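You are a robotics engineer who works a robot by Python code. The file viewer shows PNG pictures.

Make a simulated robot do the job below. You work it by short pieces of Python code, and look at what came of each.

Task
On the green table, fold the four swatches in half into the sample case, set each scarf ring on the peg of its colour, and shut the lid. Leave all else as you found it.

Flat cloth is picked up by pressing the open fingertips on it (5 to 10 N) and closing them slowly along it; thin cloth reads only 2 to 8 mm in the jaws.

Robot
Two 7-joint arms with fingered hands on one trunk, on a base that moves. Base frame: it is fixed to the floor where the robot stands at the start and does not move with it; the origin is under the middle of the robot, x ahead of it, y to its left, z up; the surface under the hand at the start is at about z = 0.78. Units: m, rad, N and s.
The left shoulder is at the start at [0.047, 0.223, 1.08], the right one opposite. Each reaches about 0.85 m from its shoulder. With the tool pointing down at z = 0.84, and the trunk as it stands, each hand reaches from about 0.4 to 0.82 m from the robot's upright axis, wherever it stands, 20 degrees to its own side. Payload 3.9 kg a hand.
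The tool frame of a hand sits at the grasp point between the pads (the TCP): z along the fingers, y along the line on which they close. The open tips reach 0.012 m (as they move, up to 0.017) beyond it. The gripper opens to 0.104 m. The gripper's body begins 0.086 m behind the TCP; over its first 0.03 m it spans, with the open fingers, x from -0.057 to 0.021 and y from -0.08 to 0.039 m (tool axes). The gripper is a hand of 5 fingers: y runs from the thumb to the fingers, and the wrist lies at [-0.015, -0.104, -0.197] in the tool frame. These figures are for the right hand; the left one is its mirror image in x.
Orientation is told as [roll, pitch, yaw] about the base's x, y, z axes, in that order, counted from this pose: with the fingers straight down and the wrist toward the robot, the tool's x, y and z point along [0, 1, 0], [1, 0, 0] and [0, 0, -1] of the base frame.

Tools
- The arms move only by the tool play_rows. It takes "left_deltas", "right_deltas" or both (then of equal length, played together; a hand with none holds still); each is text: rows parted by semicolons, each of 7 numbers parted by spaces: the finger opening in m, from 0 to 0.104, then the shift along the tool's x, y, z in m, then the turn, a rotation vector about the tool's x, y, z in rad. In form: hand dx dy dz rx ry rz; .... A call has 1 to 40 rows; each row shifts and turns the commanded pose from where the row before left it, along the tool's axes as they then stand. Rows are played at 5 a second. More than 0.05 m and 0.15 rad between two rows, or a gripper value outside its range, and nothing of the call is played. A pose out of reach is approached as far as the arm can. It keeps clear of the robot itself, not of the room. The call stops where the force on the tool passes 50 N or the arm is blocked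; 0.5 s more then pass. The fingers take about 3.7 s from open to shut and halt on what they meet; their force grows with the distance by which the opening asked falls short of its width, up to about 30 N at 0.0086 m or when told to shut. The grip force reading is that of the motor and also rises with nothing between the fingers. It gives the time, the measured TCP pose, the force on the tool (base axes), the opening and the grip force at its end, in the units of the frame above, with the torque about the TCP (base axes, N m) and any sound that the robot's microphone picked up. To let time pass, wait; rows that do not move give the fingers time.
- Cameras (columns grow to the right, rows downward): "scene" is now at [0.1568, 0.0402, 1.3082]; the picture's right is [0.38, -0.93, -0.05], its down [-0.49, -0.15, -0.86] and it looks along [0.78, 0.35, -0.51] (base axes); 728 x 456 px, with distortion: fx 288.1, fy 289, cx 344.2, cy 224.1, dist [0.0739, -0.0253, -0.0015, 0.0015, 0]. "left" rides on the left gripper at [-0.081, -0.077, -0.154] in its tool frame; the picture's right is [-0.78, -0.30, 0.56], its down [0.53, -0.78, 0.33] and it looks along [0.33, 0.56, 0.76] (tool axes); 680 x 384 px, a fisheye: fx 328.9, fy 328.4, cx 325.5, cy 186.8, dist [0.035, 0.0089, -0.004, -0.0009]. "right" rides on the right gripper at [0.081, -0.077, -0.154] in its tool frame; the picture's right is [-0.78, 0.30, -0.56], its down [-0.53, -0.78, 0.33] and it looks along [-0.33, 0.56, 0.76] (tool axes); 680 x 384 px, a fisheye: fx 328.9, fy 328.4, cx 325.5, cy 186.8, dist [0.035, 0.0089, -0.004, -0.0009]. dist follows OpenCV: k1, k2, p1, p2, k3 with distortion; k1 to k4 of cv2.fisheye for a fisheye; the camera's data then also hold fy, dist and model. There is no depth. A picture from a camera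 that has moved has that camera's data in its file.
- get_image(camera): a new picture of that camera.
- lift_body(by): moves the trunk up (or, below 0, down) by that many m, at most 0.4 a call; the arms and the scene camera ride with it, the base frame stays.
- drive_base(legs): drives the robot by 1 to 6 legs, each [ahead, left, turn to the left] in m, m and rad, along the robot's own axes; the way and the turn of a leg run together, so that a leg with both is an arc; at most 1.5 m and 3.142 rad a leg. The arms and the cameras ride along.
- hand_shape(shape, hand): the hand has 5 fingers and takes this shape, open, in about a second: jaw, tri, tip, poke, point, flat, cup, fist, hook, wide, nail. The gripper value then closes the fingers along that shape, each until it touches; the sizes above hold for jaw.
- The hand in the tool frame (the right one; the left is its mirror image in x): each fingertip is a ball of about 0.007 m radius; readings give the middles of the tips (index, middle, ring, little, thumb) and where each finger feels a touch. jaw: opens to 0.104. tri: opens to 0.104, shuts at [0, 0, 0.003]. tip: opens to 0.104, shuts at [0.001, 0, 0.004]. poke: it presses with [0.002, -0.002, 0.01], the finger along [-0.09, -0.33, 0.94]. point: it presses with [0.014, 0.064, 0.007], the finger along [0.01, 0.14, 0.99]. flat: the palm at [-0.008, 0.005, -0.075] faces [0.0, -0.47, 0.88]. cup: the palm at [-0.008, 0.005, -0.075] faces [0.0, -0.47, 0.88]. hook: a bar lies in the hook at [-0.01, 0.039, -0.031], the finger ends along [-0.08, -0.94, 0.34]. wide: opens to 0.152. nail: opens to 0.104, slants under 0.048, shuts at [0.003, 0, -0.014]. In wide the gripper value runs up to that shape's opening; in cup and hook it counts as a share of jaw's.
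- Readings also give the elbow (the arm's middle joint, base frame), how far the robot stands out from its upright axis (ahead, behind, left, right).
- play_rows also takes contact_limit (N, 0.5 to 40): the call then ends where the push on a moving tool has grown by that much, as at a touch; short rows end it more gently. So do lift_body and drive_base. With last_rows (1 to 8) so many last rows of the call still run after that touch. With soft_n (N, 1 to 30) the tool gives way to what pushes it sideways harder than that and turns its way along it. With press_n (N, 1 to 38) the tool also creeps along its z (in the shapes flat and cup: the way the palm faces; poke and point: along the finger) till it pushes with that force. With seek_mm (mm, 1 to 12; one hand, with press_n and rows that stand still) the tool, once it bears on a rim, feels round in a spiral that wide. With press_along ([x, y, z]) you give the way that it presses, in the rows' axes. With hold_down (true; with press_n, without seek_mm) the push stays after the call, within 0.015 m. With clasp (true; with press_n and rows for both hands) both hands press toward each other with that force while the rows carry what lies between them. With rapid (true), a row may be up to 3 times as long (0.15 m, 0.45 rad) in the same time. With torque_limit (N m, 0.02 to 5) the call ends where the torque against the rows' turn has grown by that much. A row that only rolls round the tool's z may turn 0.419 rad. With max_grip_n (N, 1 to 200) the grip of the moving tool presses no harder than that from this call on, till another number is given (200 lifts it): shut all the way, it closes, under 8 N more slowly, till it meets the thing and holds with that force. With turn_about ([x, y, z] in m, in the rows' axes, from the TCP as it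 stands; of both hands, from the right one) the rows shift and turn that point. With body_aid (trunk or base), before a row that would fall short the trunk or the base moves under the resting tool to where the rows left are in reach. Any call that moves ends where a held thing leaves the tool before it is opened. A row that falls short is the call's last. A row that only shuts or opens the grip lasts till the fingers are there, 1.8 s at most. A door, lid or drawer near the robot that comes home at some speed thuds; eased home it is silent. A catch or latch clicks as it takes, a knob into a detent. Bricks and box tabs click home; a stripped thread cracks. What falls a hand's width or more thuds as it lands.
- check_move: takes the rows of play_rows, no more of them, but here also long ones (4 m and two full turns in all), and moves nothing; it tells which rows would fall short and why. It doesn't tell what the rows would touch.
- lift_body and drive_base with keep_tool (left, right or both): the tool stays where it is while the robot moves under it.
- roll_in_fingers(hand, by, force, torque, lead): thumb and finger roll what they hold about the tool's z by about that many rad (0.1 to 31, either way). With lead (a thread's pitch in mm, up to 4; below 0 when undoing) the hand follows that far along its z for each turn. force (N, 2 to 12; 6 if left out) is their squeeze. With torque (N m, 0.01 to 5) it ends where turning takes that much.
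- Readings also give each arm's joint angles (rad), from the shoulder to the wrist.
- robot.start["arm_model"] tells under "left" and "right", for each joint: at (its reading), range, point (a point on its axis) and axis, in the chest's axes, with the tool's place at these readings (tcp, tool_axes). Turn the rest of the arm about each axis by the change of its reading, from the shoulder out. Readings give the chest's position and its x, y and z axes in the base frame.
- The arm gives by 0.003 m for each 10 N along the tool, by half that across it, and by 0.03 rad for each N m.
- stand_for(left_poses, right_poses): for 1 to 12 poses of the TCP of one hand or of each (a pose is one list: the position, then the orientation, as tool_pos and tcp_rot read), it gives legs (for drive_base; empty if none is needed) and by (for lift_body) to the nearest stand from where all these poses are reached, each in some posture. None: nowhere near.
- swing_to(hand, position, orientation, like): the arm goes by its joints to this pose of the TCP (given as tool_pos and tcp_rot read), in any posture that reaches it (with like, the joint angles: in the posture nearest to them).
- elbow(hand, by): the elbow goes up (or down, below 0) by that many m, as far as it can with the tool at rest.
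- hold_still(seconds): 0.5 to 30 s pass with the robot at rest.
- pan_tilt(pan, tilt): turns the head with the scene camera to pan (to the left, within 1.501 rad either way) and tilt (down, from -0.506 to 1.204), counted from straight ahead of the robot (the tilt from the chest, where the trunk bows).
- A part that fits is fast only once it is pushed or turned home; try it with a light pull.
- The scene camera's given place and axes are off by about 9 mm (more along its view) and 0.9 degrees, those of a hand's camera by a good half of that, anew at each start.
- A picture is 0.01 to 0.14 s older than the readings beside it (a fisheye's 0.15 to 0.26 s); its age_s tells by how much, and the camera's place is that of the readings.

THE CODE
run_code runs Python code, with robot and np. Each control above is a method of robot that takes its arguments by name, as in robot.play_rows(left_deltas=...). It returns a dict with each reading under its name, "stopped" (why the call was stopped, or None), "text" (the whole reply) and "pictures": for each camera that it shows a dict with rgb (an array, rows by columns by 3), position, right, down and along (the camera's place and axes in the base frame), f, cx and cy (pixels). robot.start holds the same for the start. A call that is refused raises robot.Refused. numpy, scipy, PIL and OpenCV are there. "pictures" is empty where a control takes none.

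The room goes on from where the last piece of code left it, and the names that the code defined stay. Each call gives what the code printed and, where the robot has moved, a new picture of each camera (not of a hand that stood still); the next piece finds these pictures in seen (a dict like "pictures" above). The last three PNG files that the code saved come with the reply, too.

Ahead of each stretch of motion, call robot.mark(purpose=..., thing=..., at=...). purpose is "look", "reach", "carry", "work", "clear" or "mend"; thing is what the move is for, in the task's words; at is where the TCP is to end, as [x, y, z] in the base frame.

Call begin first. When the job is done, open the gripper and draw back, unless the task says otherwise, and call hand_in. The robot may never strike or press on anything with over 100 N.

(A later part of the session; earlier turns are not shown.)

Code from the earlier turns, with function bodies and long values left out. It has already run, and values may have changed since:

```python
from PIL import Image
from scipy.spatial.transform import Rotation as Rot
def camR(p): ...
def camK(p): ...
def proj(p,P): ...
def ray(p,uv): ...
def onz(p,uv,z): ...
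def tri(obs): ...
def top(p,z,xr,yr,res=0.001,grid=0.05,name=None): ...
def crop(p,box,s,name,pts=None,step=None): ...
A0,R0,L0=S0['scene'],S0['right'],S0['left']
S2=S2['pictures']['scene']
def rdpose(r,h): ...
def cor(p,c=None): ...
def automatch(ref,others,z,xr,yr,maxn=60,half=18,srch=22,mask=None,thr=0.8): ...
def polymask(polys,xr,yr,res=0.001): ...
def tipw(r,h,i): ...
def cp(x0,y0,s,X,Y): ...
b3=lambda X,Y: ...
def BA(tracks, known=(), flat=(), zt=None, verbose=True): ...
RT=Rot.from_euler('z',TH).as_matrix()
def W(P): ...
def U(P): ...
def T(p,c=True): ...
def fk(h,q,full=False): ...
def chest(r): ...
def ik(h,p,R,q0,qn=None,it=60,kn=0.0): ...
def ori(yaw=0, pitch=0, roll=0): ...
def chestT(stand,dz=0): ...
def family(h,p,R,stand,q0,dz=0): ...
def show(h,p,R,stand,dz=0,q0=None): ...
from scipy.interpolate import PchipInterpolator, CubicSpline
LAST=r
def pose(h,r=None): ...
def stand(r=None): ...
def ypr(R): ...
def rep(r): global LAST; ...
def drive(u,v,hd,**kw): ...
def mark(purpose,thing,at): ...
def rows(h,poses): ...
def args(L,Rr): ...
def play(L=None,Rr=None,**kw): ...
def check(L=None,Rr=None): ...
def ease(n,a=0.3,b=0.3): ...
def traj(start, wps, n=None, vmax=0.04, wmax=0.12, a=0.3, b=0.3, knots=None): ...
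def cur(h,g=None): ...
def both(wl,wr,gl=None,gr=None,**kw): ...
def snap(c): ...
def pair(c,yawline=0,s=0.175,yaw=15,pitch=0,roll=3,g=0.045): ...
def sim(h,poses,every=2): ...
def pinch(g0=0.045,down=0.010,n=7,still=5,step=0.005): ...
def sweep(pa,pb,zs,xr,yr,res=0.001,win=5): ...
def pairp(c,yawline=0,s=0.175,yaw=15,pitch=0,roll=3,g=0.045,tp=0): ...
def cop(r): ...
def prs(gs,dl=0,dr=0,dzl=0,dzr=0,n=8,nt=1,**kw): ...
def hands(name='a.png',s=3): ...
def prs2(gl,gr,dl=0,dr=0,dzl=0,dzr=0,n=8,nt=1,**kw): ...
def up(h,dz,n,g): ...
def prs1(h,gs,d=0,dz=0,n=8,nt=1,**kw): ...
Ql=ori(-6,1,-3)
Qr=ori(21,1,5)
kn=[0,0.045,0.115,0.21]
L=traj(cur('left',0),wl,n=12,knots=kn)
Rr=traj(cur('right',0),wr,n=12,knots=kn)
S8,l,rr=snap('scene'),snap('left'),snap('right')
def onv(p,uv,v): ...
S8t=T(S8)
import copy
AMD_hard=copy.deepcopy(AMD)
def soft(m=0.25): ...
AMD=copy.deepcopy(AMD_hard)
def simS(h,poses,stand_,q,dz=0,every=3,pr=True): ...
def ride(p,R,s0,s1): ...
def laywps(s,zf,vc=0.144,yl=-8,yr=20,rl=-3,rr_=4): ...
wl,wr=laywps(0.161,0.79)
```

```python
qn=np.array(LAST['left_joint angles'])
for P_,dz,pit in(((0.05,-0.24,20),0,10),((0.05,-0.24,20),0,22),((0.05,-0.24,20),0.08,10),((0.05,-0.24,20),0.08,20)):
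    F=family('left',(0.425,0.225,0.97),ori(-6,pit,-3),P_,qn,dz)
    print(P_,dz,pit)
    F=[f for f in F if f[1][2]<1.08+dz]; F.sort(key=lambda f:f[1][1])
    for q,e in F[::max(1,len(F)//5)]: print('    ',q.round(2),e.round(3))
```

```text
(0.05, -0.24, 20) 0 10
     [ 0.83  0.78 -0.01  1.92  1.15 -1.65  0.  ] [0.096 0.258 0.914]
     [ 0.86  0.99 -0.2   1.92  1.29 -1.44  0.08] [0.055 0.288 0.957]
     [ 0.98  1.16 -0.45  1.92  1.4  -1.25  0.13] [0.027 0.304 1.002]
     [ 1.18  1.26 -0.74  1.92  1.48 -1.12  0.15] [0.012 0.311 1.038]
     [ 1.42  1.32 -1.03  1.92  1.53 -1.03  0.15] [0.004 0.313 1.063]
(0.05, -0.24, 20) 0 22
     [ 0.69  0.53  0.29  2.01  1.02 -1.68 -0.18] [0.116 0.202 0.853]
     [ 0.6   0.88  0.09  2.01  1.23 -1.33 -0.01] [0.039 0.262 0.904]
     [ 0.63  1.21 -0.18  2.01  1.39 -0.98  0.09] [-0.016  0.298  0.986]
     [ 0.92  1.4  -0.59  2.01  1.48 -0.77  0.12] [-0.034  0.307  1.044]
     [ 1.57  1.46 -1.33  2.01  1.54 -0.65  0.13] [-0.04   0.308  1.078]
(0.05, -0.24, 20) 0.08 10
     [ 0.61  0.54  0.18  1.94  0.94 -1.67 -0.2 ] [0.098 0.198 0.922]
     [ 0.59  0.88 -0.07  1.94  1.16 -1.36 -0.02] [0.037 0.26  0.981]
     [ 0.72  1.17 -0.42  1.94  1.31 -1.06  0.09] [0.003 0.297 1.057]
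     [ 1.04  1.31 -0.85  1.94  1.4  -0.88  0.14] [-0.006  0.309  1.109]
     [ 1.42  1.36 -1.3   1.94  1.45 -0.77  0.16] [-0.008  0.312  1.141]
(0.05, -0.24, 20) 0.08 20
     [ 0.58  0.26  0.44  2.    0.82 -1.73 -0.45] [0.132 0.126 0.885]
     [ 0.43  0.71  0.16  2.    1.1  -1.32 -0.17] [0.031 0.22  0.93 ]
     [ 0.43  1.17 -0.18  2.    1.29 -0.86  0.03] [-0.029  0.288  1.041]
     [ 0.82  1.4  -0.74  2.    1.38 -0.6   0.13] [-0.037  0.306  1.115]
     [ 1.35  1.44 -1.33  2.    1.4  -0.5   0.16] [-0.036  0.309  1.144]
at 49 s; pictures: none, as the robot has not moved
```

```python
mark('carry','orange swatch',(0.597,0.2245,0.808))
r=rep(robot.lift_body(by=0.08,keep_tool='both'))
C0,CR0=chest(r); s_=stand(); Rb=Rot.from_euler('z',-s_[2],degrees=True).as_matrix()
C0=Rb@(U(C0)-[s_[0],s_[1],0])+np.array([-0.0012,0.0006,0]); CR0=Rb@RT.T@CR0; print(C0,CR0)
F=family('left',*pose('left'),stand(),r['left_joint angles'])
for q,e in F[::2]: print(q.round(2),e.round(3))
```

```text
t 51.1 stopped: None stand [-0.    -0.224  5.043] chest [-0.014 -0.223  1.167]
  left [ 0.4501 -0.1016  0.9823] [-5.9  5.8 -3. ] F [-0.2  0.2 -0.4] w 0.0037 gf 14.2 elbow [0.241 0.211 1.075] q [ 1.24  0.66 -1.14  2.17  0.75 -1.55  1.14]
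  right [ 0.4503 -0.2624  0.9843] [21.2  6.1  5.1] F [-0.3 -0.1 -0.1] w 0.0029 gf 30.0 elbow [ 0.305 -0.636  1.207] q [ 1.8   0.78 -1.77  2.22 -2.23  1.11 -1.76]
[-0.015   0.0022  1.167 ] [[ 0.9989 -0.0009  0.0463]
 [ 0.0009  1.     -0.0001]
 [-0.0462  0.0001  0.9989]]
[ 0.95  0.49 -0.79  2.16  0.59 -1.74  0.88] [0.231 0.165 0.995]
[ 1.13  0.62 -1.02  2.16  0.71 -1.61  1.06] [0.237 0.199 1.047]
[ 1.35  0.7  -1.26  2.16  0.79 -1.47  1.2 ] [0.241 0.219 1.102]
[ 1.57  0.73 -1.52  2.16  0.85 -1.34  1.33] [0.243 0.226 1.157]
[ 1.8   0.71 -1.78  2.16  0.9  -1.19  1.46] [0.242 0.223 1.211]
[ 2.03  0.65 -2.03  2.16  0.93 -1.04  1.59] [0.238 0.208 1.266]
[ 2.22  0.54 -2.27  2.16  0.94 -0.87  1.74] [0.233 0.179 1.32 ]
at 51 s; pictures: scene
```

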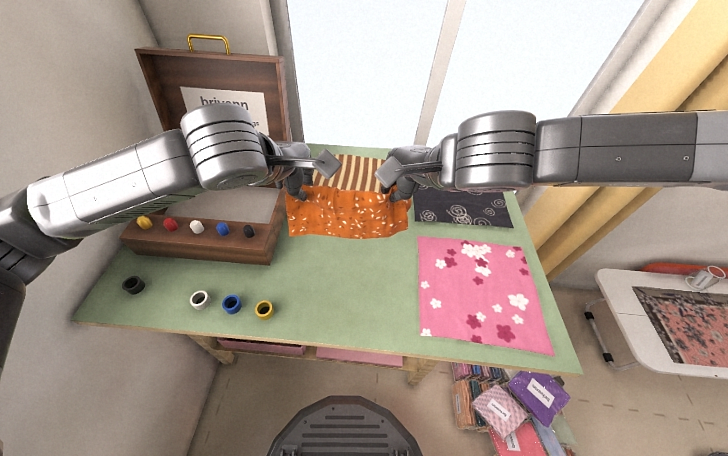

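```python
qlow=F[0][0]
for P_ in((0.06,-0.22,18),(0.06,-0.24,20),(0.07,-0.22,16),(0.07,-0.20,16),(0.07,-0.24,22)):
    print(P_)
    for h,w,q in(('left',wl,qlow),('right',wr,np.array(LAST['right_joint angles']))):
        p,R=ride(*pose(h),stand(),P_); tr_=traj((p,R,0),w,n=30)
        E,er,Qs=simS(h,tr_,P_,q,0,pr=False)
        i=E[:,1].argmax(); print('  ',h,p.round(3),'max v elbow',E[i].round(3),'end',E[-1].round(3),'err',er.max().round(4),'qend',Qs[-1].round(2))
top(T(snap('scene')),0.0,(-0.1,0.8),(-1.0,0.5),res=0.0015,grid=0.1,name='a.png')
```

```text
(0.06, -0.22, 18)
   left [ 0.471 -0.     0.982] max v elbow [0.009 0.308 1.052] end [0.216 0.207 1.011] err 0.0002 qend [ 1.02  0.46 -0.71  0.89  1.03 -1.1  -0.3 ]
   right [ 0.508 -0.157  0.984] max v elbow [ 0.433 -0.269  1.096] end [ 0.433 -0.269  1.096] err 0.0002 qend [ 1.41 -0.12 -1.8   0.85 -2.11  0.97 -1.92]
(0.06, -0.24, 20)
   left [ 0.463 -0.006  0.982] max v elbow [0.009 0.284 1.045] end [0.223 0.18  1.024] err 0.0002 qend [ 1.09  0.4  -0.72  0.74  1.06 -1.08 -0.41]
   right [ 0.505 -0.161  0.984] max v elbow [ 0.429 -0.269  1.094] end [ 0.429 -0.269  1.094] err 0.0002 qend [ 1.4  -0.15 -1.78  0.78 -2.1   0.97 -1.94]
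(0.07, -0.22, 16)
   left [ 0.489 -0.015  0.982] max v elbow [0.004 0.316 1.075] end [0.214 0.22  1.003] err 0.0002 qend [ 0.96  0.54 -0.68  1.02  1.03 -1.11 -0.25]
   right [ 0.52  -0.172  0.984] max v elbow [ 0.434 -0.27   1.096] end [ 0.434 -0.27   1.096] err 0.0002 qend [ 1.41 -0.17 -1.8   0.85 -2.11  0.97 -1.92]
(0.07, -0.2, 16)
   left [0.489 0.005 0.982] max v elbow [0.009 0.335 1.07 ] end [0.213 0.237 0.998] err 0.0002 qend [ 0.94  0.54 -0.7   1.08  0.99 -1.12 -0.18]
   right [ 0.52  -0.152  0.984] max v elbow [ 0.452 -0.27   1.18 ] end [ 0.447 -0.272  1.1  ] err 0.0001 qend [ 1.43 -0.09 -1.82  0.97 -2.13  0.98 -1.86]
(0.07, -0.24, 22)
   left [0.465 0.008 0.982] max v elbow [0.011 0.28  1.041] end [0.223 0.18  1.023] err 0.0002 qend [ 1.09  0.37 -0.74  0.75  1.06 -1.08 -0.41]
   right [ 0.512 -0.146  0.984] max v elbow [ 0.457 -0.268  1.176] end [ 0.453 -0.275  1.098] err 0.0002 qend [ 1.42 -0.08 -1.8   0.9  -2.13  1.   -1.85]
at 51 s; pictures: a.png
```

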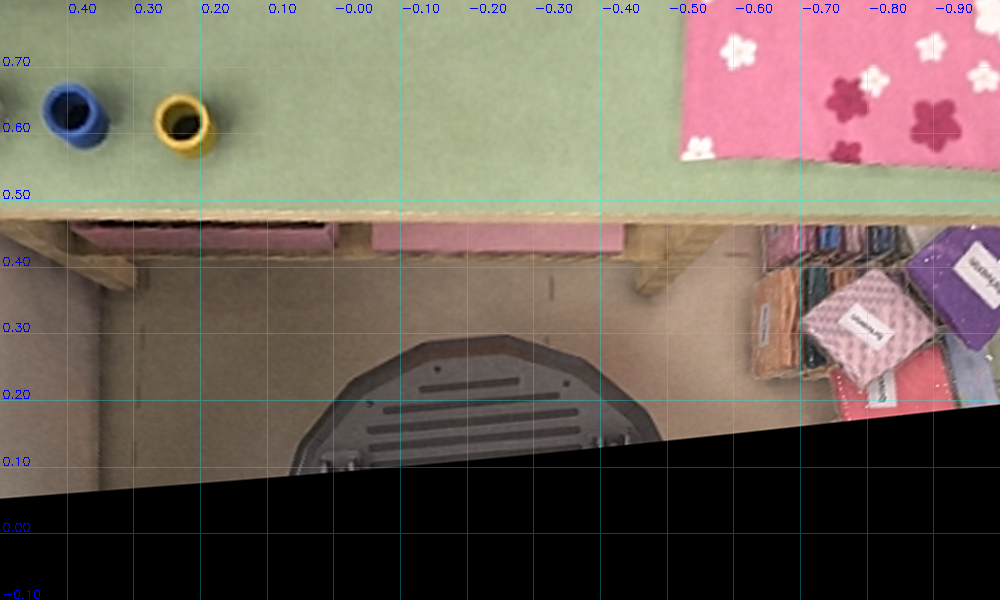

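```python
def laywps(s,zf,vc=0.144,yl=-6,yr=20,rl=-3,rr_=4):
    K=[(0.425,0.972,18),(0.425,0.935,14),(0.46,0.910,9),(0.505,0.882,4),(0.545,0.845,0),(0.572,zf+0.028,-3),(0.597,zf+0.018,-4)]
    return [((u,vc+s/2,z),ori(yl,p,rl),0) for u,z,p in K],[((u,vc-s/2,z),ori(yr,p,rr_),0) for u,z,p in K]
wl,wr=laywps(0.161,0.79)
for P_ in((0.06,-0.24,20),(0.06,-0.25,22),(0.06,-0.22,20)):
  for vmid,pit in((None,6),(0.10,18)):
    p,R=ride(*pose('left'),stand(),P_)
    if vmid: p,R=np.array([0.44,vmid,0.975]),ori(0,pit,-3)
    F=family('left',p,R,P_,LAST['left_joint angles']); F.sort(key=lambda f:f[1][2])
    for q,e in F[:1]+F[2:3]:
        E,er,Qs=simS('left',traj((p,R,0),wl,n=30),P_,q,0,pr=False); i=E[:,1].argmax()
        print(P_,vmid,'start elbow',e.round(3),'max v',E[i].round(3),'end',E[-1].round(3),'err',er.max().round(4),'qend',Qs[-1].round(2))
  p,R=ride(*pose('left'),stand(),P_); E,er,Qs=simS('left',traj((p,R,0),[((0.44,0.10,0.975),ori(0,18,-3),0)],n=8),P_,np.array(LAST['left_joint angles']),0,pr=False); print('   without lowering, at mid',E.round(3)[[0,-1]])
```

```text
(0.06, -0.24, 20) None start elbow [0.183 0.195 0.995] max v [-0.025  0.287  1.058] end [0.216 0.185 1.022] err 0.0001 qend [ 1.07  0.42 -0.75  0.79  1.07 -1.05 -0.35]
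(0.06, -0.24, 20) None start elbow [0.181 0.23  1.047] max v [-0.03   0.301  1.114] end [0.214 0.2   1.043] err 0.0002 qend [ 1.16  0.48 -1.03  0.79  1.28 -0.95 -0.3 ]
(0.06, -0.24, 20) 0.1 start elbow [0.126 0.069 0.874] max v [0.114 0.137 0.9  ] end [0.239 0.125 0.987] err 0.0001 qend [ 0.97  0.18 -0.04  0.79  0.49 -1.25 -0.57]
(0.06, -0.24, 20) 0.1 start elbow [0.093 0.135 0.891] max v [0.063 0.186 0.918] end [0.229 0.145 0.993] err 0.0001 qend [ 0.98  0.26 -0.25  0.79  0.67 -1.2  -0.49]
   without lowering, at mid [[0.175 0.245 1.074]
 [0.033 0.297 1.092]]
(0.06, -0.25, 22) None start elbow [0.168 0.189 0.995] max v [-0.023  0.271  1.046] end [0.222 0.166 1.033] err 0.0002 qend [ 1.13  0.35 -0.76  0.66  1.09 -1.03 -0.43]
(0.06, -0.25, 22) None start elbow [0.164 0.224 1.047] max v [-0.031  0.287  1.103] end [0.22  0.179 1.05 ] err 0.0001 qend [ 1.19  0.4  -1.03  0.66  1.32 -0.95 -0.39]
(0.06, -0.25, 22) 0.1 start elbow [0.127 0.055 0.877] max v [0.117 0.126 0.905] end [0.242 0.117 1.006] err 0.0002 qend [ 1.04  0.15 -0.03  0.66  0.48 -1.2  -0.62]
(0.06, -0.25, 22) 0.1 start elbow [0.092 0.12  0.891] max v [0.067 0.172 0.92 ] end [0.234 0.133 1.01 ] err 0.0002 qend [ 1.05  0.22 -0.25  0.66  0.66 -1.16 -0.55]
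   without lowering, at mid [[0.158 0.238 1.074]
 [0.025 0.284 1.089]]
(0.06, -0.22, 20) None start elbow [0.183 0.215 0.995] max v [-0.023  0.306  1.055] end [0.211 0.205 1.015] err 0.0002 qend [ 1.05  0.43 -0.77  0.87  1.04 -1.06 -0.27]
(0.06, -0.22, 20) None start elbow [0.181 0.25  1.047] max v [-0.028  0.321  1.111] end [0.21  0.222 1.039] err 0.0002 qend [ 1.14  0.49 -1.04  0.87  1.24 -0.95 -0.21]
(0.06, -0.22, 20) 0.1 start elbow [0.131 0.071 0.871] max v [0.119 0.142 0.893] end [0.236 0.133 0.975] err 0.0001 qend [ 0.93  0.15 -0.02  0.87  0.45 -1.28 -0.53]
(0.06, -0.22, 20) 0.1 start elbow [0.101 0.14  0.885] max v [0.069 0.194 0.91 ] end [0.226 0.157 0.981] err 0.0001 qend [ 0.94  0.24 -0.24  0.87  0.63 -1.23 -0.44]
   without lowering, at mid [[0.175 0.264 1.074]
 [0.047 0.314 1.086]]
at 51 s; pictures: none, as the robot has not moved
```

```python
p0=np.array([0.45,-0.075,0.975]); R0_=ori(-6,20,-3)
F=family('left',p0,R0_,stand(),LAST['left_joint angles']); F.sort(key=lambda f:f[1][2])
E,er,Qs=simS('left',traj(cur('left'),[(p0,R0_,0)],n=6),stand(),np.array(LAST['left_joint angles']),0,pr=False); print(E[-1])
for P_ in((0.06,-0.24,20),):
    for q,e in F[:6]:
        p,R=ride(p0,R0_,stand(),P_)
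        E,er,Qs=simS('left',traj((p,R,0),wl,n=30),P_,q,0,pr=False); i=E[:,1].argmax()
        print(P_,q.round(2),'start elbow',e.round(3),'max v',E[i].round(3),'end',E[-1].round(3),'err',er.max().round(4),'qend',Qs[-1].round(2))
```

```text
[0.1923 0.2471 1.0575]
(0.06, -0.24, 20) [ 0.39 -0.05 -0.21  2.32  0.04 -1.67  0.07] start elbow [ 0.133 -0.007  0.864] max v [0.112 0.139 0.9  ] end [0.238 0.126 0.987] err 0.0002 qend [ 0.97  0.18 -0.04  0.79  0.49 -1.25 -0.57]
(0.06, -0.24, 20) [ 0.37 -0.17 -0.14  2.32 -0.02 -1.67 -0.07] start elbow [ 0.129 -0.046  0.866] max v [0.136 0.117 0.898] end [0.244 0.116 0.986] err 0.0002 qend [ 0.97  0.14  0.06  0.79  0.41 -1.27 -0.61]
(0.06, -0.24, 20) [ 0.42  0.07 -0.27  2.32  0.1  -1.66  0.2 ] start elbow [0.138 0.031 0.868] max v [0.085 0.165 0.908] end [0.233 0.137 0.99 ] err 0.0002 qend [ 0.97  0.23 -0.16  0.79  0.59 -1.22 -0.52]
(0.06, -0.24, 20) [ 0.35 -0.29 -0.08  2.32 -0.08 -1.66 -0.2 ] start elbow [ 0.125 -0.084  0.873] max v [0.136 0.117 0.898] end [0.244 0.116 0.986] err 0.0002 qend [ 0.97  0.14  0.06  0.79  0.41 -1.27 -0.61]
(0.06, -0.24, 20) [ 0.45  0.19 -0.34  2.32  0.15 -1.64  0.33] start elbow [0.144 0.068 0.877] max v [0.057 0.192 0.922] end [0.228 0.148 0.994] err 0.0002 qend [ 0.98  0.27 -0.28  0.79  0.69 -1.19 -0.48]
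(0.06, -0.24, 20) [ 0.5   0.3  -0.42  2.32  0.21 -1.62  0.45] start elbow [0.15  0.103 0.89 ] max v [0.031 0.22  0.944] end [0.224 0.159 1.   ] err 0.0002 qend [ 1.    0.32 -0.4   0.79  0.79 -1.16 -0.44]
at 51 s; pictures: none, as the robot has not moved
```

```python
L,Rr=both([((0.45,-0.08,0.978),ori(-6,20,-3),0)],[((0.45,-0.241,0.978),ori(21,20,5),0)],0,0)
play(L,Rr)
rep(robot.elbow(hand='left',by=-0.175))
```

```text
t 52.5 stopped: None stand [-0.    -0.224  5.043] chest [-0.015 -0.223  1.167]
  left [ 0.4498 -0.0798  0.9788] [-6.  19.8 -3. ] F [-0.2  0.4 -0.8] w 0.0037 gf 14.0 elbow [0.199 0.243 1.057] q [ 1.12  0.8  -1.16  2.32  0.44 -1.4   1.2 ]
  right [ 0.4498 -0.241   0.9785] [21.2 19.7  4.6] F [-0.3 -0.1 -0.3] w 0.0029 gf 29.8 elbow [ 0.314 -0.628  1.177] q [ 1.68  0.75 -1.78  2.32 -2.67  1.19 -1.54]
  * left joints allow a turn about the tool's z of : [4.189, -0.698]
  * right joints allow a turn about the tool's z of : [5.236, -1.047]
t 54.2 stopped: None stand [-0.    -0.224  5.043] chest [-0.015 -0.224  1.166]
  left [ 0.4495 -0.08    0.979 ] [-6.  20.1 -2.9] F [-0.3  0.5 -0.5] w 0.0037 gf 14.4 elbow [0.155 0.09  0.887] q [ 0.5   0.25 -0.41  2.33  0.18 -1.65  0.43]
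  right [ 0.4495 -0.2412  0.9785] [21.2 19.7  4.6] F [-0.3 -0.3 -0.4] w 0.0029 gf 29.7 elbow [ 0.314 -0.628  1.177] q [ 1.68  0.75 -1.78  2.32 -2.66  1.19 -1.54]
at 54 s; pictures: scene, right, left
```

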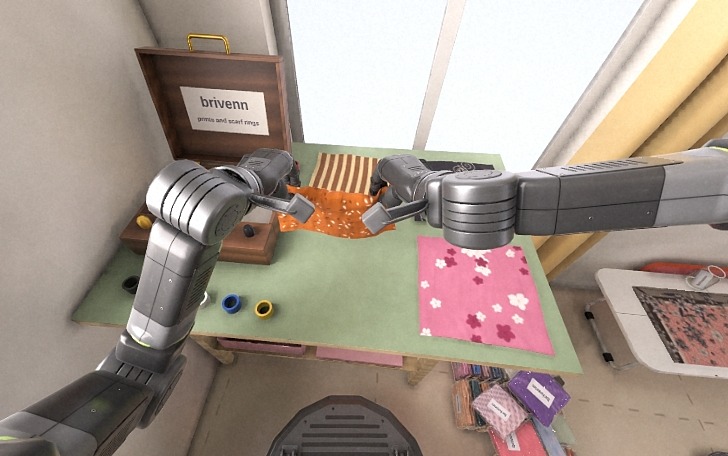

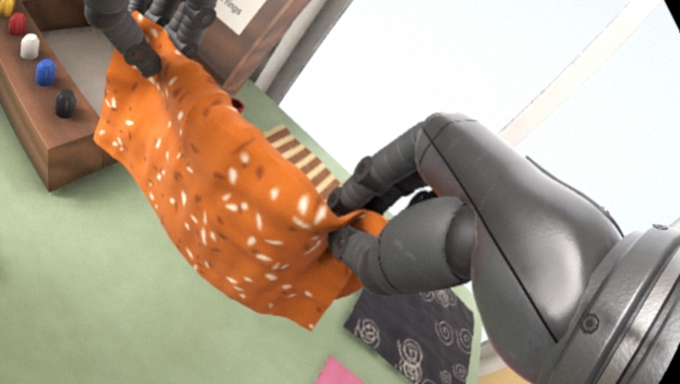

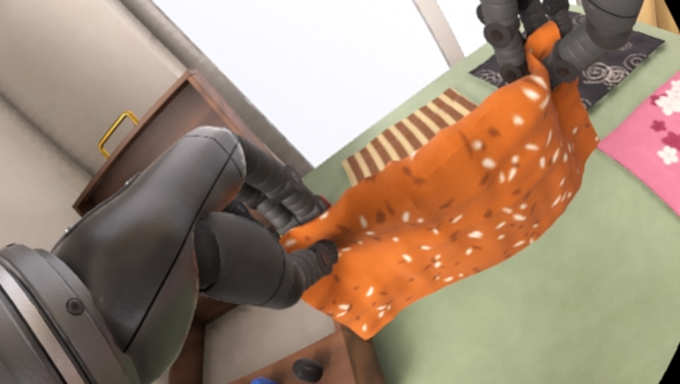

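```python
PS=(0.06,-0.24,20)
drive(*PS)
wl,wr=laywps(0.161,0.79,vc=0.148)
L,Rr=both(wl,wr,0,0); print(len(L)); check(L,Rr)
```

```text
t 56.2 stopped: None stand [ 0.056 -0.237 20.398] chest [ 0.047 -0.245  1.166]
  left [0.4571 0.0162 0.9789] [ 9.2 20.1 -2.9] F [-0.  -0.1 -0.7] w 0.0037 gf 13.8 elbow [0.127 0.104 0.887] q [ 0.5   0.26 -0.41  2.33  0.18 -1.65  0.43]
  right [ 0.4997 -0.1391  0.9782] [36.4 19.9  4.7] F [ 0.   0.  -0.2] w 0.0029 gf 29.8 elbow [ 0.47  -0.549  1.176] q [ 1.68  0.75 -1.78  2.33 -2.67  1.19 -1.54]
19
every row is in reach
left fingertips at the last pose, as now bent (base frame): [[0.552, 0.333, 0.804], [0.548, 0.35, 0.805], [0.543, 0.366, 0.807], [0.544, 0.382, 0.818], [0.539, 0.337, 0.808]]
right fingertips at the last pose, as now bent (base frame): [[0.576, 0.19, 0.804], [0.588, 0.177, 0.803], [0.589, 0.159, 0.805], [0.601, 0.148, 0.817], [0.577, 0.181, 0.81]]
at 56 s; pictures: scene, right, left
```

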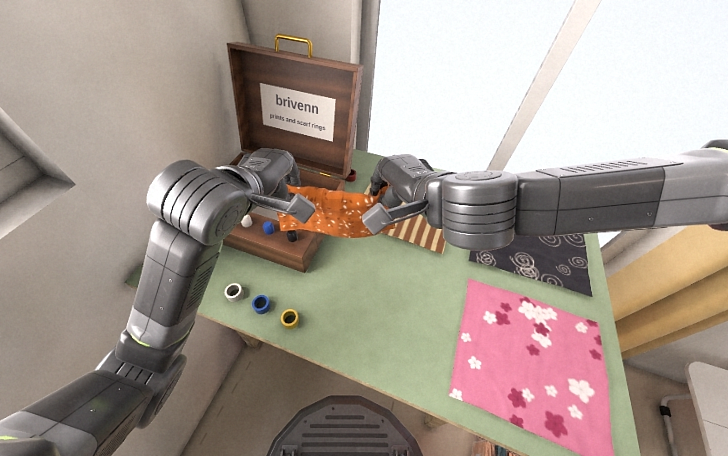

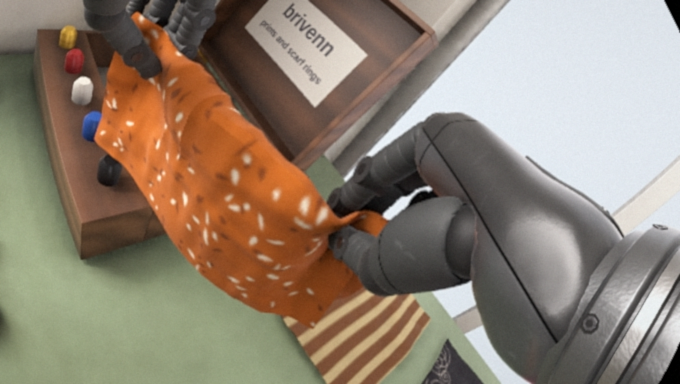

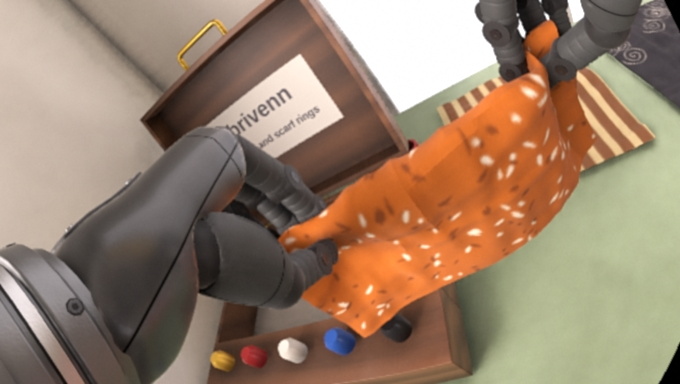

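```python
def traj2(wl,wr,gl=0,gr=0,vmax=0.04,wmax=0.1,a=0.3,b=0.3,n=None,speeds=None):
    Al=[cur('left',gl)]+list(wl); Ar=[cur('right',gr)]+list(wr)
    Pl=np.array([w[0] for w in Al],float); Pr=np.array([w[0] for w in Ar],float)
    D=Pl-Pr; Cc=(Pl+Pr)/2; S=np.c_[np.hypot(D[:,0],D[:,1]),np.arctan2(-D[:,0],D[:,1]),D[:,2]]
    RL=Rot.from_matrix([w[1] for w in Al]); RR=Rot.from_matrix([w[1] for w in Ar])
    sp=np.array(speeds if speeds is not None else [vmax]*len(wl))
    d=np.max([np.linalg.norm(np.diff(Pl,axis=0),axis=1)/sp,np.linalg.norm(np.diff(Pr,axis=0),axis=1)/sp,(RL[:-1].inv()*RL[1:]).magnitude()/wmax,(RR[:-1].inv()*RR[1:]).magnitude()/wmax],axis=0)+1e-3
    kn=np.r_[0,np.cumsum(d)]; tot=kn[-1]; kn/=tot
    f=PchipInterpolator(kn,np.c_[Cc,S,(RL[0].inv()*RL).as_rotvec(),(RR[0].inv()*RR).as_rotvec()])
    def make(n):
        L=[];Rr=[]
        for x in np.clip(ease(n,a,b),0,1):
            y=f(x); dd=np.array([-np.sin(y[4])*y[3],np.cos(y[4])*y[3],y[5]])/2
            L.append((y[:3]+dd,(RL[0]*Rot.from_rotvec(y[6:9])).as_matrix(),float(np.interp(x,kn,[w[2] for w in Al]))))
            Rr.append((y[:3]-dd,(RR[0]*Rot.from_rotvec(y[9:12])).as_matrix(),float(np.interp(x,kn,[w[2] for w in Ar]))))
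        return L,Rr
    if n: return make(n)
    n=int(np.ceil(tot/(1-a/2-b/2)))
    while True:
        L,Rr=make(n); ok=True
        for s0,o in((Al[0],L),(Ar[0],Rr)):
            B=[s0]+o
            ok&=max(np.linalg.norm(np.array(B[i+1][0])-B[i][0]) for i in range(n))<=0.049 and max(Rot.from_matrix(B[i][1].T@B[i+1][1]).magnitude() for i in range(n))<=0.145
        if ok: return L,Rr
        n+=1
def laywps(s,zf,vc=0.144,yl=-6,yr=20,rl=-3,rr_=4,ue=0.597):
    K=[(0.412,0.970,18),(0.412,0.935,14),(0.46,0.908,9),(0.505,0.882,4),(0.545,0.847,0),(0.572,zf+0.030,-3),(ue,zf+0.018,-4)]
    return [((u,vc+s/2,z),ori(yl,p,rl),0) for u,z,p in K],[((u,vc-s/2,z),ori(yr,p,rr_),0) for u,z,p in K]
wl,wr=laywps(0.161,0.79,vc=0.148)
L,Rr=traj2(wl[:4],wr[:4],speeds=[0.035,0.02,0.02,0.02],a=0.25,b=0.15); print(len(L))
sim('left',L,3)
r=play(L,Rr)
```

```text
17
   left 0 [0.456 0.023 0.979] elbow [0.122 0.108 0.888] [ 0.5   0.27 -0.39  2.32  0.21 -1.63  0.41] 0.0
   left 3 [0.436 0.116 0.978] elbow [0.066 0.165 0.903] [ 0.41  0.5  -0.07  2.24  0.65 -1.45  0.19] 0.0001
   left 6 [0.415 0.214 0.974] elbow [0.027 0.206 0.931] [ 0.37  0.67  0.15  2.    1.05 -1.35 -0.15] 0.0
   left 9 [0.412 0.228 0.941] elbow [0.022 0.208 0.933] [ 0.36  0.69  0.12  1.92  1.07 -1.35 -0.22] 0.0
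   left 12 [0.458 0.228 0.909] elbow [0.069 0.206 0.939] [ 0.52  0.63 -0.06  1.72  0.96 -1.36 -0.23] 0.0
   left 15 [0.502 0.228 0.884] elbow [0.117 0.198 0.95 ] [ 0.67  0.55 -0.2   1.51  0.89 -1.36 -0.26] 0.0
   left 16 [0.505 0.228 0.882] elbow [0.121 0.197 0.951] [ 0.69  0.54 -0.2   1.49  0.88 -1.36 -0.26] 0.0001
t 60.8 stopped: None stand [ 0.056 -0.237 20.398] chest [ 0.047 -0.242  1.166]
  left [0.5046 0.2288 0.8824] [-6.1  4.2 -2.8] F [-0.8  0.2 -0.3] w 0.0037 gf 14.2 elbow [0.12  0.197 0.948] q [ 0.68  0.54 -0.2   1.51  0.87 -1.36 -0.26]
  right [0.5046 0.0683 0.8822] [20.2  4.   4.1] F [-0.2 -0.2 -0.1] w 0.0029 gf 30.0 elbow [ 0.451 -0.3    1.105] q [ 1.44 -0.03 -1.65  1.4  -2.46  1.35 -1.56]
  * left joints allow a turn about the tool's z of : [1.396, -2.269]
  * right joints allow a turn about the tool's z of : [0.873, -1.047]
at 61 s; pictures: scene, right, left
```

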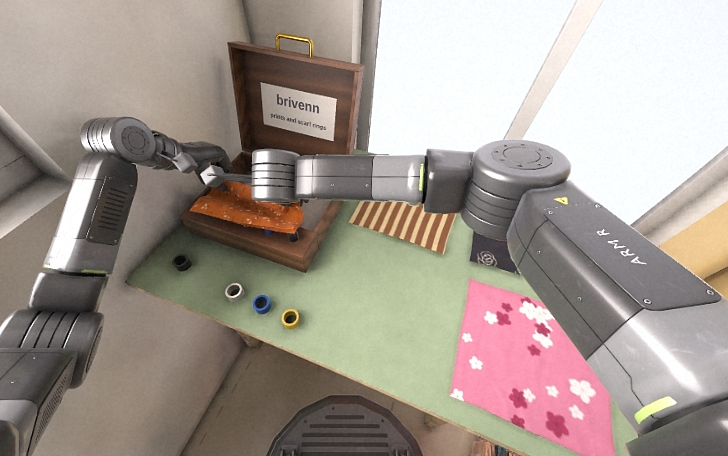

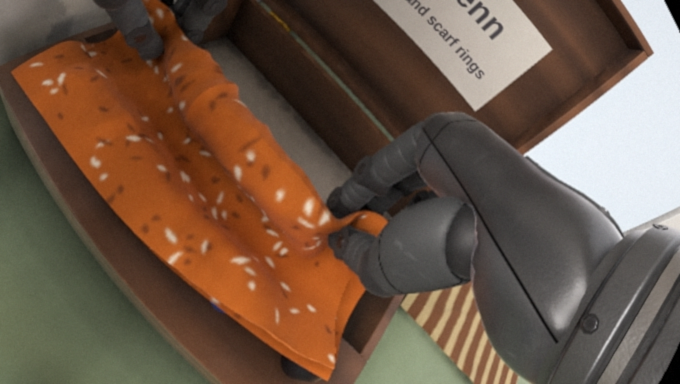

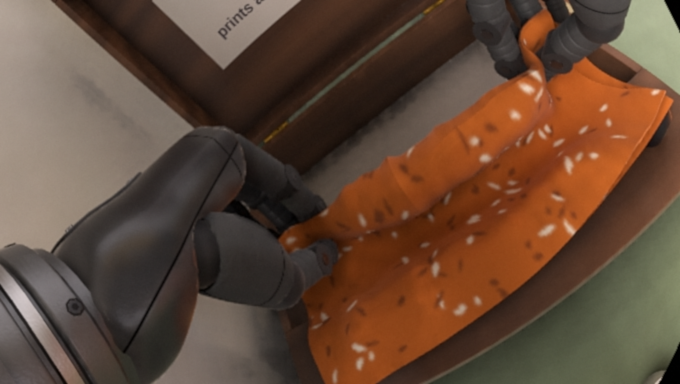

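```python
wl,wr=laywps(0.161,0.79,vc=0.148,ue=0.60)
L,Rr=traj2(wl[4:],wr[4:],speeds=[0.02,0.016,0.012],a=0.15,b=0.3); print(len(L))
r=play(L,Rr)
```

```text
10
t 63.3 stopped: None stand [ 0.056 -0.237 20.398] chest [ 0.048 -0.242  1.166]
  left [0.5997 0.2285 0.8074] [-5.9 -4.3 -3.1] F [-0.4 -0.2 -0.2] w 0.0037 gf 13.5 elbow [0.228 0.155 1.   ] q [ 1.01  0.3  -0.36  0.77  0.76 -1.17 -0.45]
  right [0.6003 0.0665 0.8084] [19.8 -3.9  3.7] F [ 0.   0.  -0.2] w 0.0029 gf 30.0 elbow [ 0.431 -0.274  1.077] q [ 1.35 -0.13 -1.63  0.81 -2.27  1.03 -1.95]
  * left joints allow a turn about the tool's z of : [0.349, -1.571]
  * right joints allow a turn about the tool's z of : [0.349, -0.698]
at 63 s; pictures: scene, right, left
```

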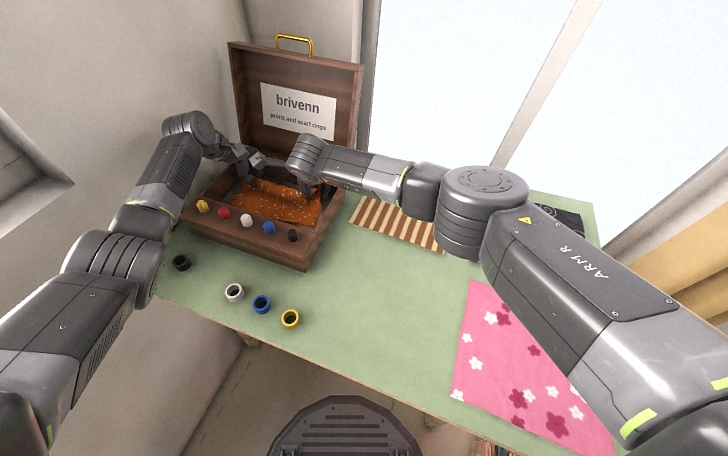

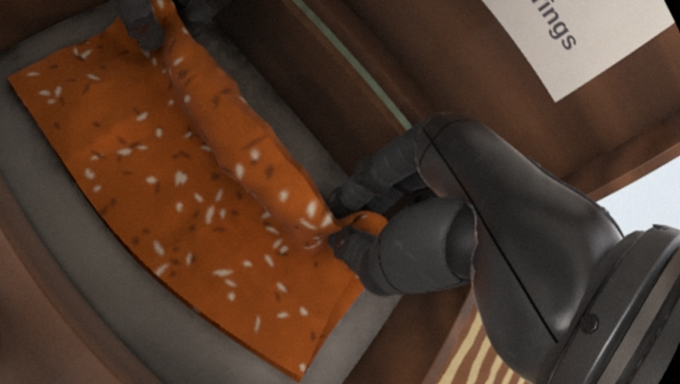

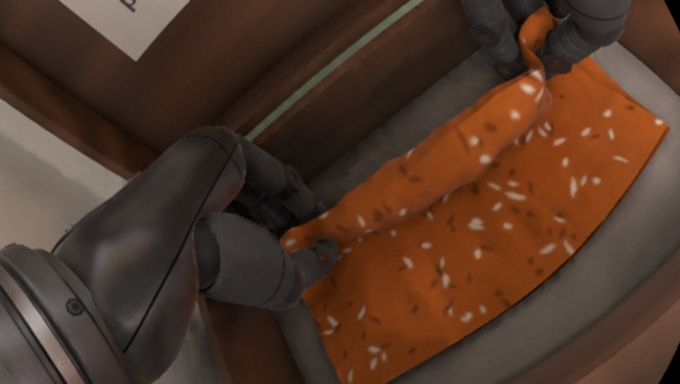

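```python
def release(g=0.03,dz=0.075):
    out=[]
    for h in('left','right'):
        p,R=pose(h); y=ypr(R)
        out.append([(p,R,g)]+traj((p,R,g),[(p+[0.002,0,0.03],R,g),(p+[-0.005,0,dz],ori(y[0],4,y[2]),g+0.015)],n=7,a=0.4,b=0.2))
    return out
mark('clear','orange swatch',(0.595,0.2285,0.88))
r=play(*release())
l,rr=snap('left'),snap('right')
Image.fromarray(np.hstack([np.clip(top(T(p),0.797,(0.44,0.70),(-0.03,0.32),res=0.0005).astype(float)*1.4,0,255).astype(np.uint8) for p in(l,rr)])).save('a.png')
```

```text
t 66.2 stopped: None stand [ 0.056 -0.237 20.398] chest [ 0.048 -0.242  1.166]
  left [0.5941 0.2286 0.8827] [-5.8  4.  -3.1] F [-0.6 -0.2 -0.5] w 0.0439 gf 0.1 elbow [0.201 0.174 0.988] q [ 0.94  0.38 -0.3   1.09  0.8  -1.26 -0.36]
  right [0.5958 0.066  0.8832] [19.7  3.8  3.6] F [-0.2 -0.5  0.2] w 0.0449 gf 0.1 elbow [ 0.452 -0.3    1.11 ] q [ 1.45 -0.03 -1.62  1.1  -2.38  1.17 -1.78]
  * left joints allow a turn about the tool's z of : [0.698, -2.094]
  * right joints allow a turn about the tool's z of : [0.698, -0.873]
at 66 s; pictures: scene, right, left, a.png
```

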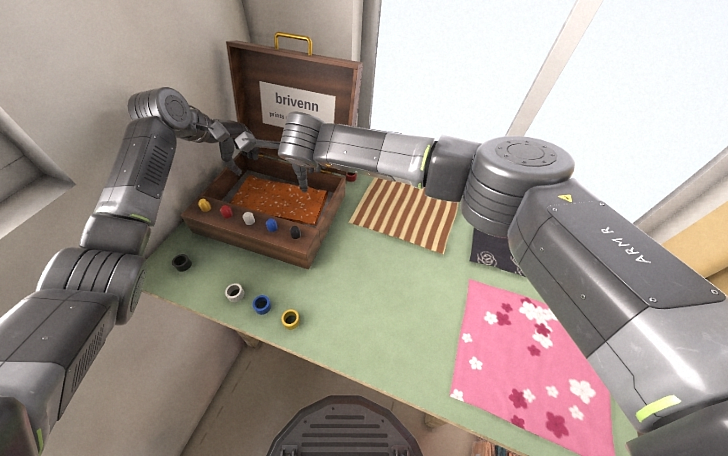

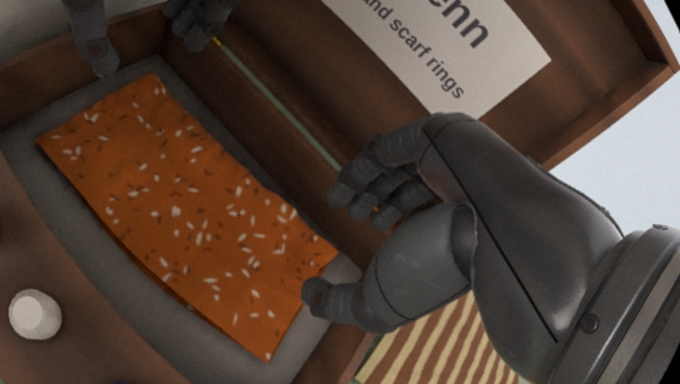

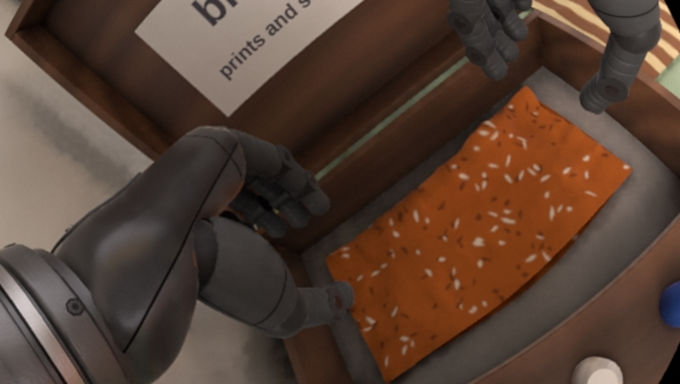

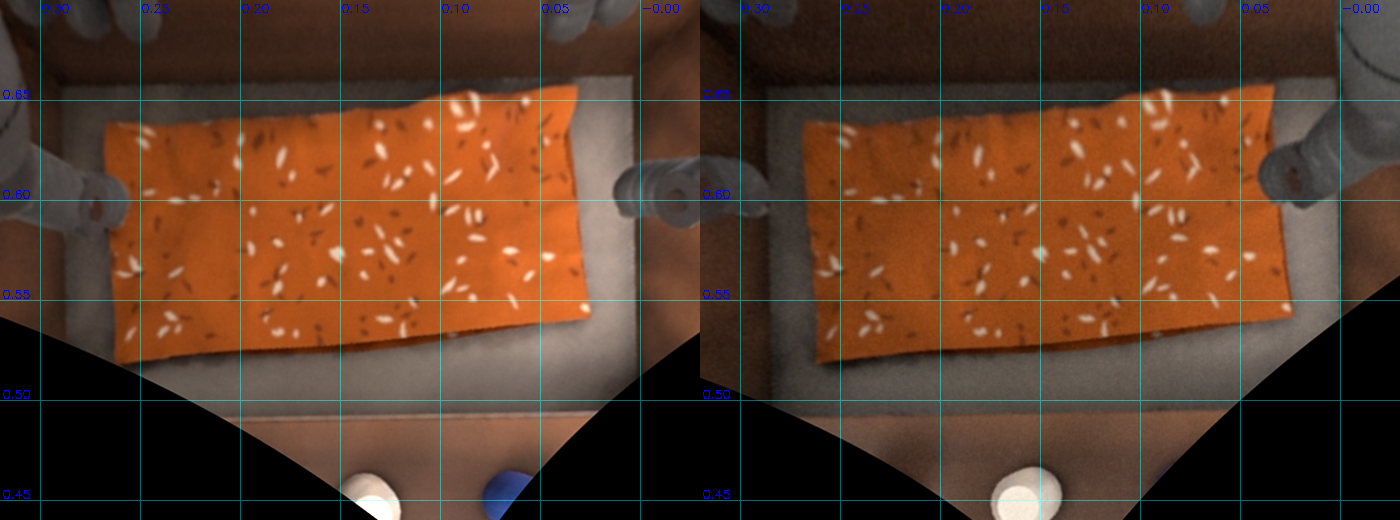

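```python
LP1,RP1=l,rr
Z,Q=sweep(l,rr,np.arange(0.785,0.825,0.0005),(0.52,0.66),(0.03,0.27),win=5)
print(np.where(Q>0.7,Z,np.nan)[15::15,20::25].round(4))
mark('reach','striped swatch',(0.705,-0.092,0.81))
L,Rr=traj2([((0.535,0.06,0.925),ori(7,6,-3),0.07)],[((0.56,-0.125,0.925),ori(27,6,6),0.07)],0.06,0.06)
play(L,Rr)
s_=stand(); drive(s_[0],s_[1],3)
```

```text
[[0.7925 0.7905 0.799  0.8075 0.8015 0.8075 0.811  0.81   0.8   ]
 [0.7955    nan 0.802  0.803  0.807  0.8065 0.8105 0.803  0.7935]
 [0.7955 0.791  0.799  0.8025 0.8015 0.7965 0.7975 0.7965 0.7935]
 [0.796  0.791  0.7905 0.7895 0.7915 0.795  0.791  0.791  0.7925]
 [0.794     nan 0.791  0.791  0.791  0.7895 0.792  0.7925 0.7945]
 [0.796  0.7975 0.7925 0.792  0.791  0.7915 0.796  0.797  0.7945]
 [0.797  0.797  0.7955 0.792  0.7915 0.7925 0.796  0.7955 0.794 ]
 [0.796  0.7945 0.7925 0.7925 0.794  0.7945 0.7955 0.7985 0.7985]
 [0.797  0.7955 0.803  0.795  0.8005 0.7965 0.7945 0.802  0.798 ]]
t 68.9 stopped: None stand [ 0.056 -0.237 20.398] chest [ 0.047 -0.244  1.166]
  left [0.5349 0.0601 0.9249] [ 6.9  6.2 -3. ] F [-0.1  0.   0.1] w 0.0691 gf 0.0 elbow [0.173 0.124 0.924] q [ 0.7   0.27 -0.42  1.84  0.39 -1.56  0.33]
  right [ 0.56   -0.1257  0.9242] [27.1  6.1  6.1] F [ 0.1 -0.2 -0.1] w 0.0676 gf 0.0 elbow [ 0.478 -0.517  1.133] q [ 1.5   0.65 -1.62  1.97 -2.42  1.19 -1.73]
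  * left joints allow a turn about the tool's z of : [3.316, -1.222]
  * right joints allow a turn about the tool's z of : [5.236, -0.698]
t 70.5 stopped: None stand [ 0.06  -0.241  2.579] chest [ 0.046 -0.239  1.166]
  left [ 0.603  -0.0973  0.9248] [-10.8   6.2  -3. ] F [-0.4  0.5 -0.9] w 0.0691 gf 0.0 elbow [0.278 0.073 0.924] q [ 0.7   0.27 -0.42  1.84  0.39 -1.56  0.33]
  right [ 0.5708 -0.2821  0.9241] [9.5 6.1 6.2] F [-0.3  0.1  0. ] w 0.0676 gf 0.0 elbow [ 0.374 -0.63   1.133] q [ 1.5   0.65 -1.62  1.97 -2.42  1.19 -1.73]
at 70 s; pictures: scene, right, left
```

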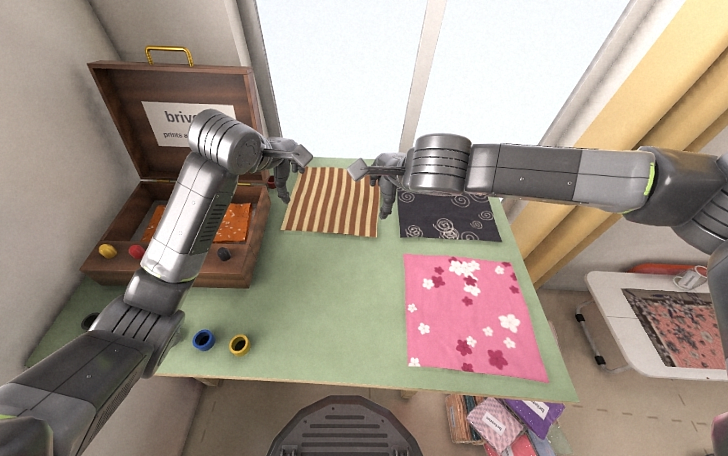

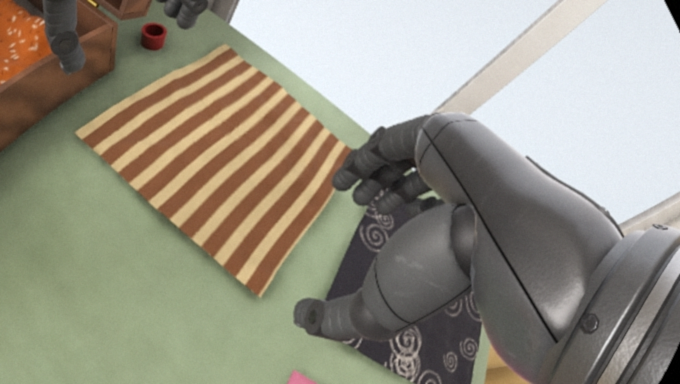

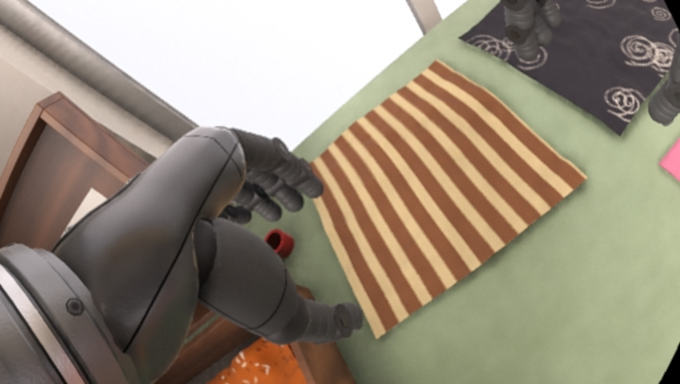

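```python
S9,L4,R4=snap('scene'),snap('left'),snap('right')
Image.fromarray(np.hstack([top(T(p),0.787,(0.54,0.86),(-0.34,0.04),res=0.0008) for p in(S9,L4,R4)])).save('a.png')
for n,a_,b_ in(('nl',(377,338),(75,133)),('nr',(587,177),(258,297)),('fl',(310,165),(225,44))):
    print(n,tri([(T(L4),a_),(T(R4),b_)]))
print('fr',onz(T(L4),(438,59),0.787))
def grasp2(c,yawline,s=0.172,z=0.80,g=0.07,pl=0.8,pr=0.75,yl=-8,yr=12,rl=-3,rr_=6):
    d=np.array([-np.sin(np.radians(yawline)),np.cos(np.radians(yawline)),0])*s/2; c=np.array([c[0],c[1],z])
    return (c+d,ori(yawline+yl,pl,rl),g),(c-d,ori(yawline+yr,pr,rr_),g)
a,b=grasp2((0.701,-0.1785),-2.5); a1,b1=grasp2((0.69,-0.183),-2.5,s=0.178,z=0.845)
L,Rr=traj2([a1,a],[b1,b],0.07,0.07,speeds=[0.04,0.02]); print(len(L)); check(L,Rr); sim('left',L,4); sim('right',Rr,4)
```

```text
nl (array([ 0.5823, -0.0511,  0.7865]), [0.0002, 0.0002])
nr (array([ 0.5687, -0.2874,  0.7926]), [0.0008, 0.0008])
fl (array([ 0.7547, -0.0971,  0.8434]), [0.0006, 0.0006])
fr [[ 0.8099 -0.3034  0.787 ]]
9
every row is in reach
left fingertips at the last pose, as now bent (base frame): [[0.752, 0.037, 0.797], [0.752, 0.054, 0.796], [0.751, 0.072, 0.798], [0.753, 0.086, 0.812], [0.667, 0.043, 0.796]]
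right fingertips at the last pose, as now bent (base frame): [[0.772, -0.105, 0.797], [0.777, -0.121, 0.796], [0.784, -0.137, 0.798], [0.791, -0.152, 0.809], [0.696, -0.14, 0.797]]
   left 0 [ 0.61  -0.097  0.921] elbow [0.281 0.072 0.926] [ 0.71  0.26 -0.42  1.79  0.39 -1.54  0.32] 0.0
   left 4 [ 0.693 -0.094  0.847] elbow [0.317 0.041 0.953] [ 0.85  0.17 -0.46  1.25  0.4  -1.27  0.18] 0.0
   left 8 [ 0.705 -0.093  0.8  ] elbow [0.316 0.033 0.949] [ 0.84  0.14 -0.47  1.1   0.4  -1.12  0.14] 0.0
   right 0 [ 0.579 -0.282  0.92 ] elbow [ 0.376 -0.626  1.131] [ 1.5   0.64 -1.62  1.92 -2.41  1.16 -1.75] 0.0
   right 4 [ 0.685 -0.272  0.847] elbow [ 0.402 -0.558  1.103] [ 1.42  0.41 -1.65  1.31 -2.22  0.89 -2.07] 0.0
   right 8 [ 0.697 -0.264  0.8  ] elbow [ 0.403 -0.533  1.078] [ 1.35  0.33 -1.67  1.15 -2.25  0.79 -2.1 ] 0.0
at 70 s; pictures: scene, a.png
```

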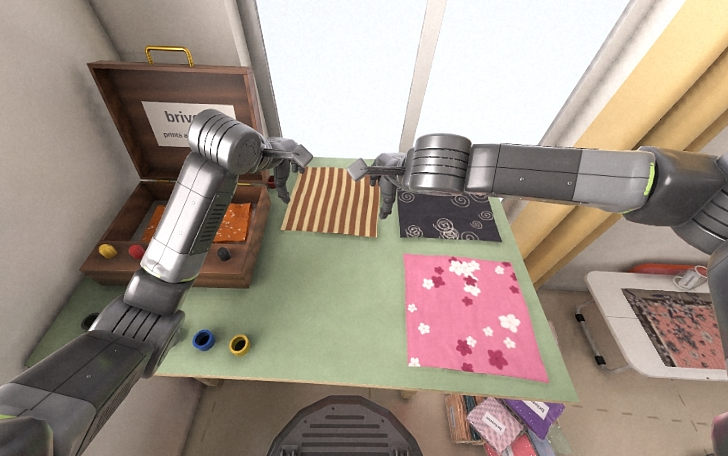

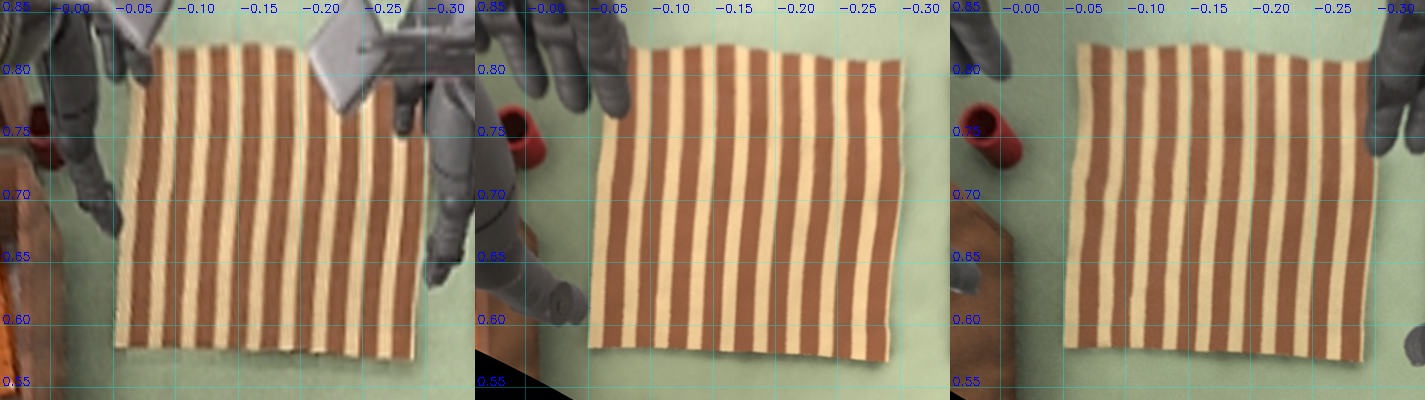

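```python
def copv(r,h):
    P,R=rdpose(r,h); F=R.T@np.array(r[h+'_force']); M=R.T@np.array(r[h+'_ft_torque'])
    return (M[0]+0.011*F[1])/F[2]
cs=(0.6965,-0.178)
a,b=grasp2(cs,-3); a1,b1=grasp2((0.686,-0.183),-3,s=0.178,z=0.845)
mark('reach','striped swatch',a[0])
L,Rr=traj2([a1,a],[b1,b],0.07,0.07,speeds=[0.04,0.02],b=0.4)
play(L,Rr)
r=prs2([0.07]*6,[0.07]*6,max_grip_n=6)
l,rr=hands('b.png')
```

```text
t 73.2 stopped: None stand [ 0.06  -0.241  2.579] chest [ 0.047 -0.239  1.167]
  left [ 0.7006 -0.0927  0.7999] [-11.1   0.8  -3. ] F [-0.5  0.6 -0.4] w 0.0691 gf 0.0 elbow [0.313 0.045 0.949] q [ 0.83  0.18 -0.52  1.14  0.44 -1.12  0.18]
  right [ 0.6921 -0.2634  0.8001] [9.  0.9 6.1] F [ 0.1 -0.2  0.3] w 0.0676 gf 0.2 elbow [ 0.402 -0.539  1.079] q [ 1.34  0.35 -1.67  1.2  -2.29  0.81 -2.05]
  * left joints allow a turn about the tool's z of : [1.047, -1.396]
  * right joints allow a turn about the tool's z of : [1.222, -0.524]
t 74.9 stopped: None stand [ 0.06  -0.241  2.579] chest [ 0.045 -0.24   1.167]
  left [ 0.7018 -0.0929  0.792 ] [-11.    0.8  -3. ] F [-0.9  1.1  9.1] w 0.0685 gf 0.0 elbow [0.314 0.043 0.949] q [ 0.83  0.17 -0.53  1.1   0.44 -1.09  0.17]
  right [ 0.6929 -0.2618  0.7926] [9.  1.3 6.1] F [-0.4 -1.6  9.4] w 0.0683 gf 0.1 elbow [ 0.402 -0.533  1.074] q [ 1.33  0.33 -1.67  1.17 -2.3   0.79 -2.05]
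  * left_mean force : [-0.54, 0.7, 4.89]
  * left_still pressing with : 8
  * right_mean force : [-0.21, -0.71, 4.4]
  * right_still pressing with : 8
  * left joints allow a turn about the tool's z of : [0.873, -1.396]
  * right joints allow a turn about the tool's z of : [1.222, -0.349]
  cop left F [ 0.4 -1.  -9.1] y -0.0162 x -0.0005 tips [[-0.0065, 0.0428, 0.0041], [0.0101, 0.0408, 0.0032], [-0.0005, -0.0434, 0.0031]]
  cop right F [-0.6 -0.5 -9.5] y -0.0075 x -0.0075 tips [[0.0067, 0.0425, 0.0031], [-0.0113, 0.0417, 0.0047], [0.0001, -0.0433, 0.003]]
at 75 s; pictures: scene, right, left, b.png
```

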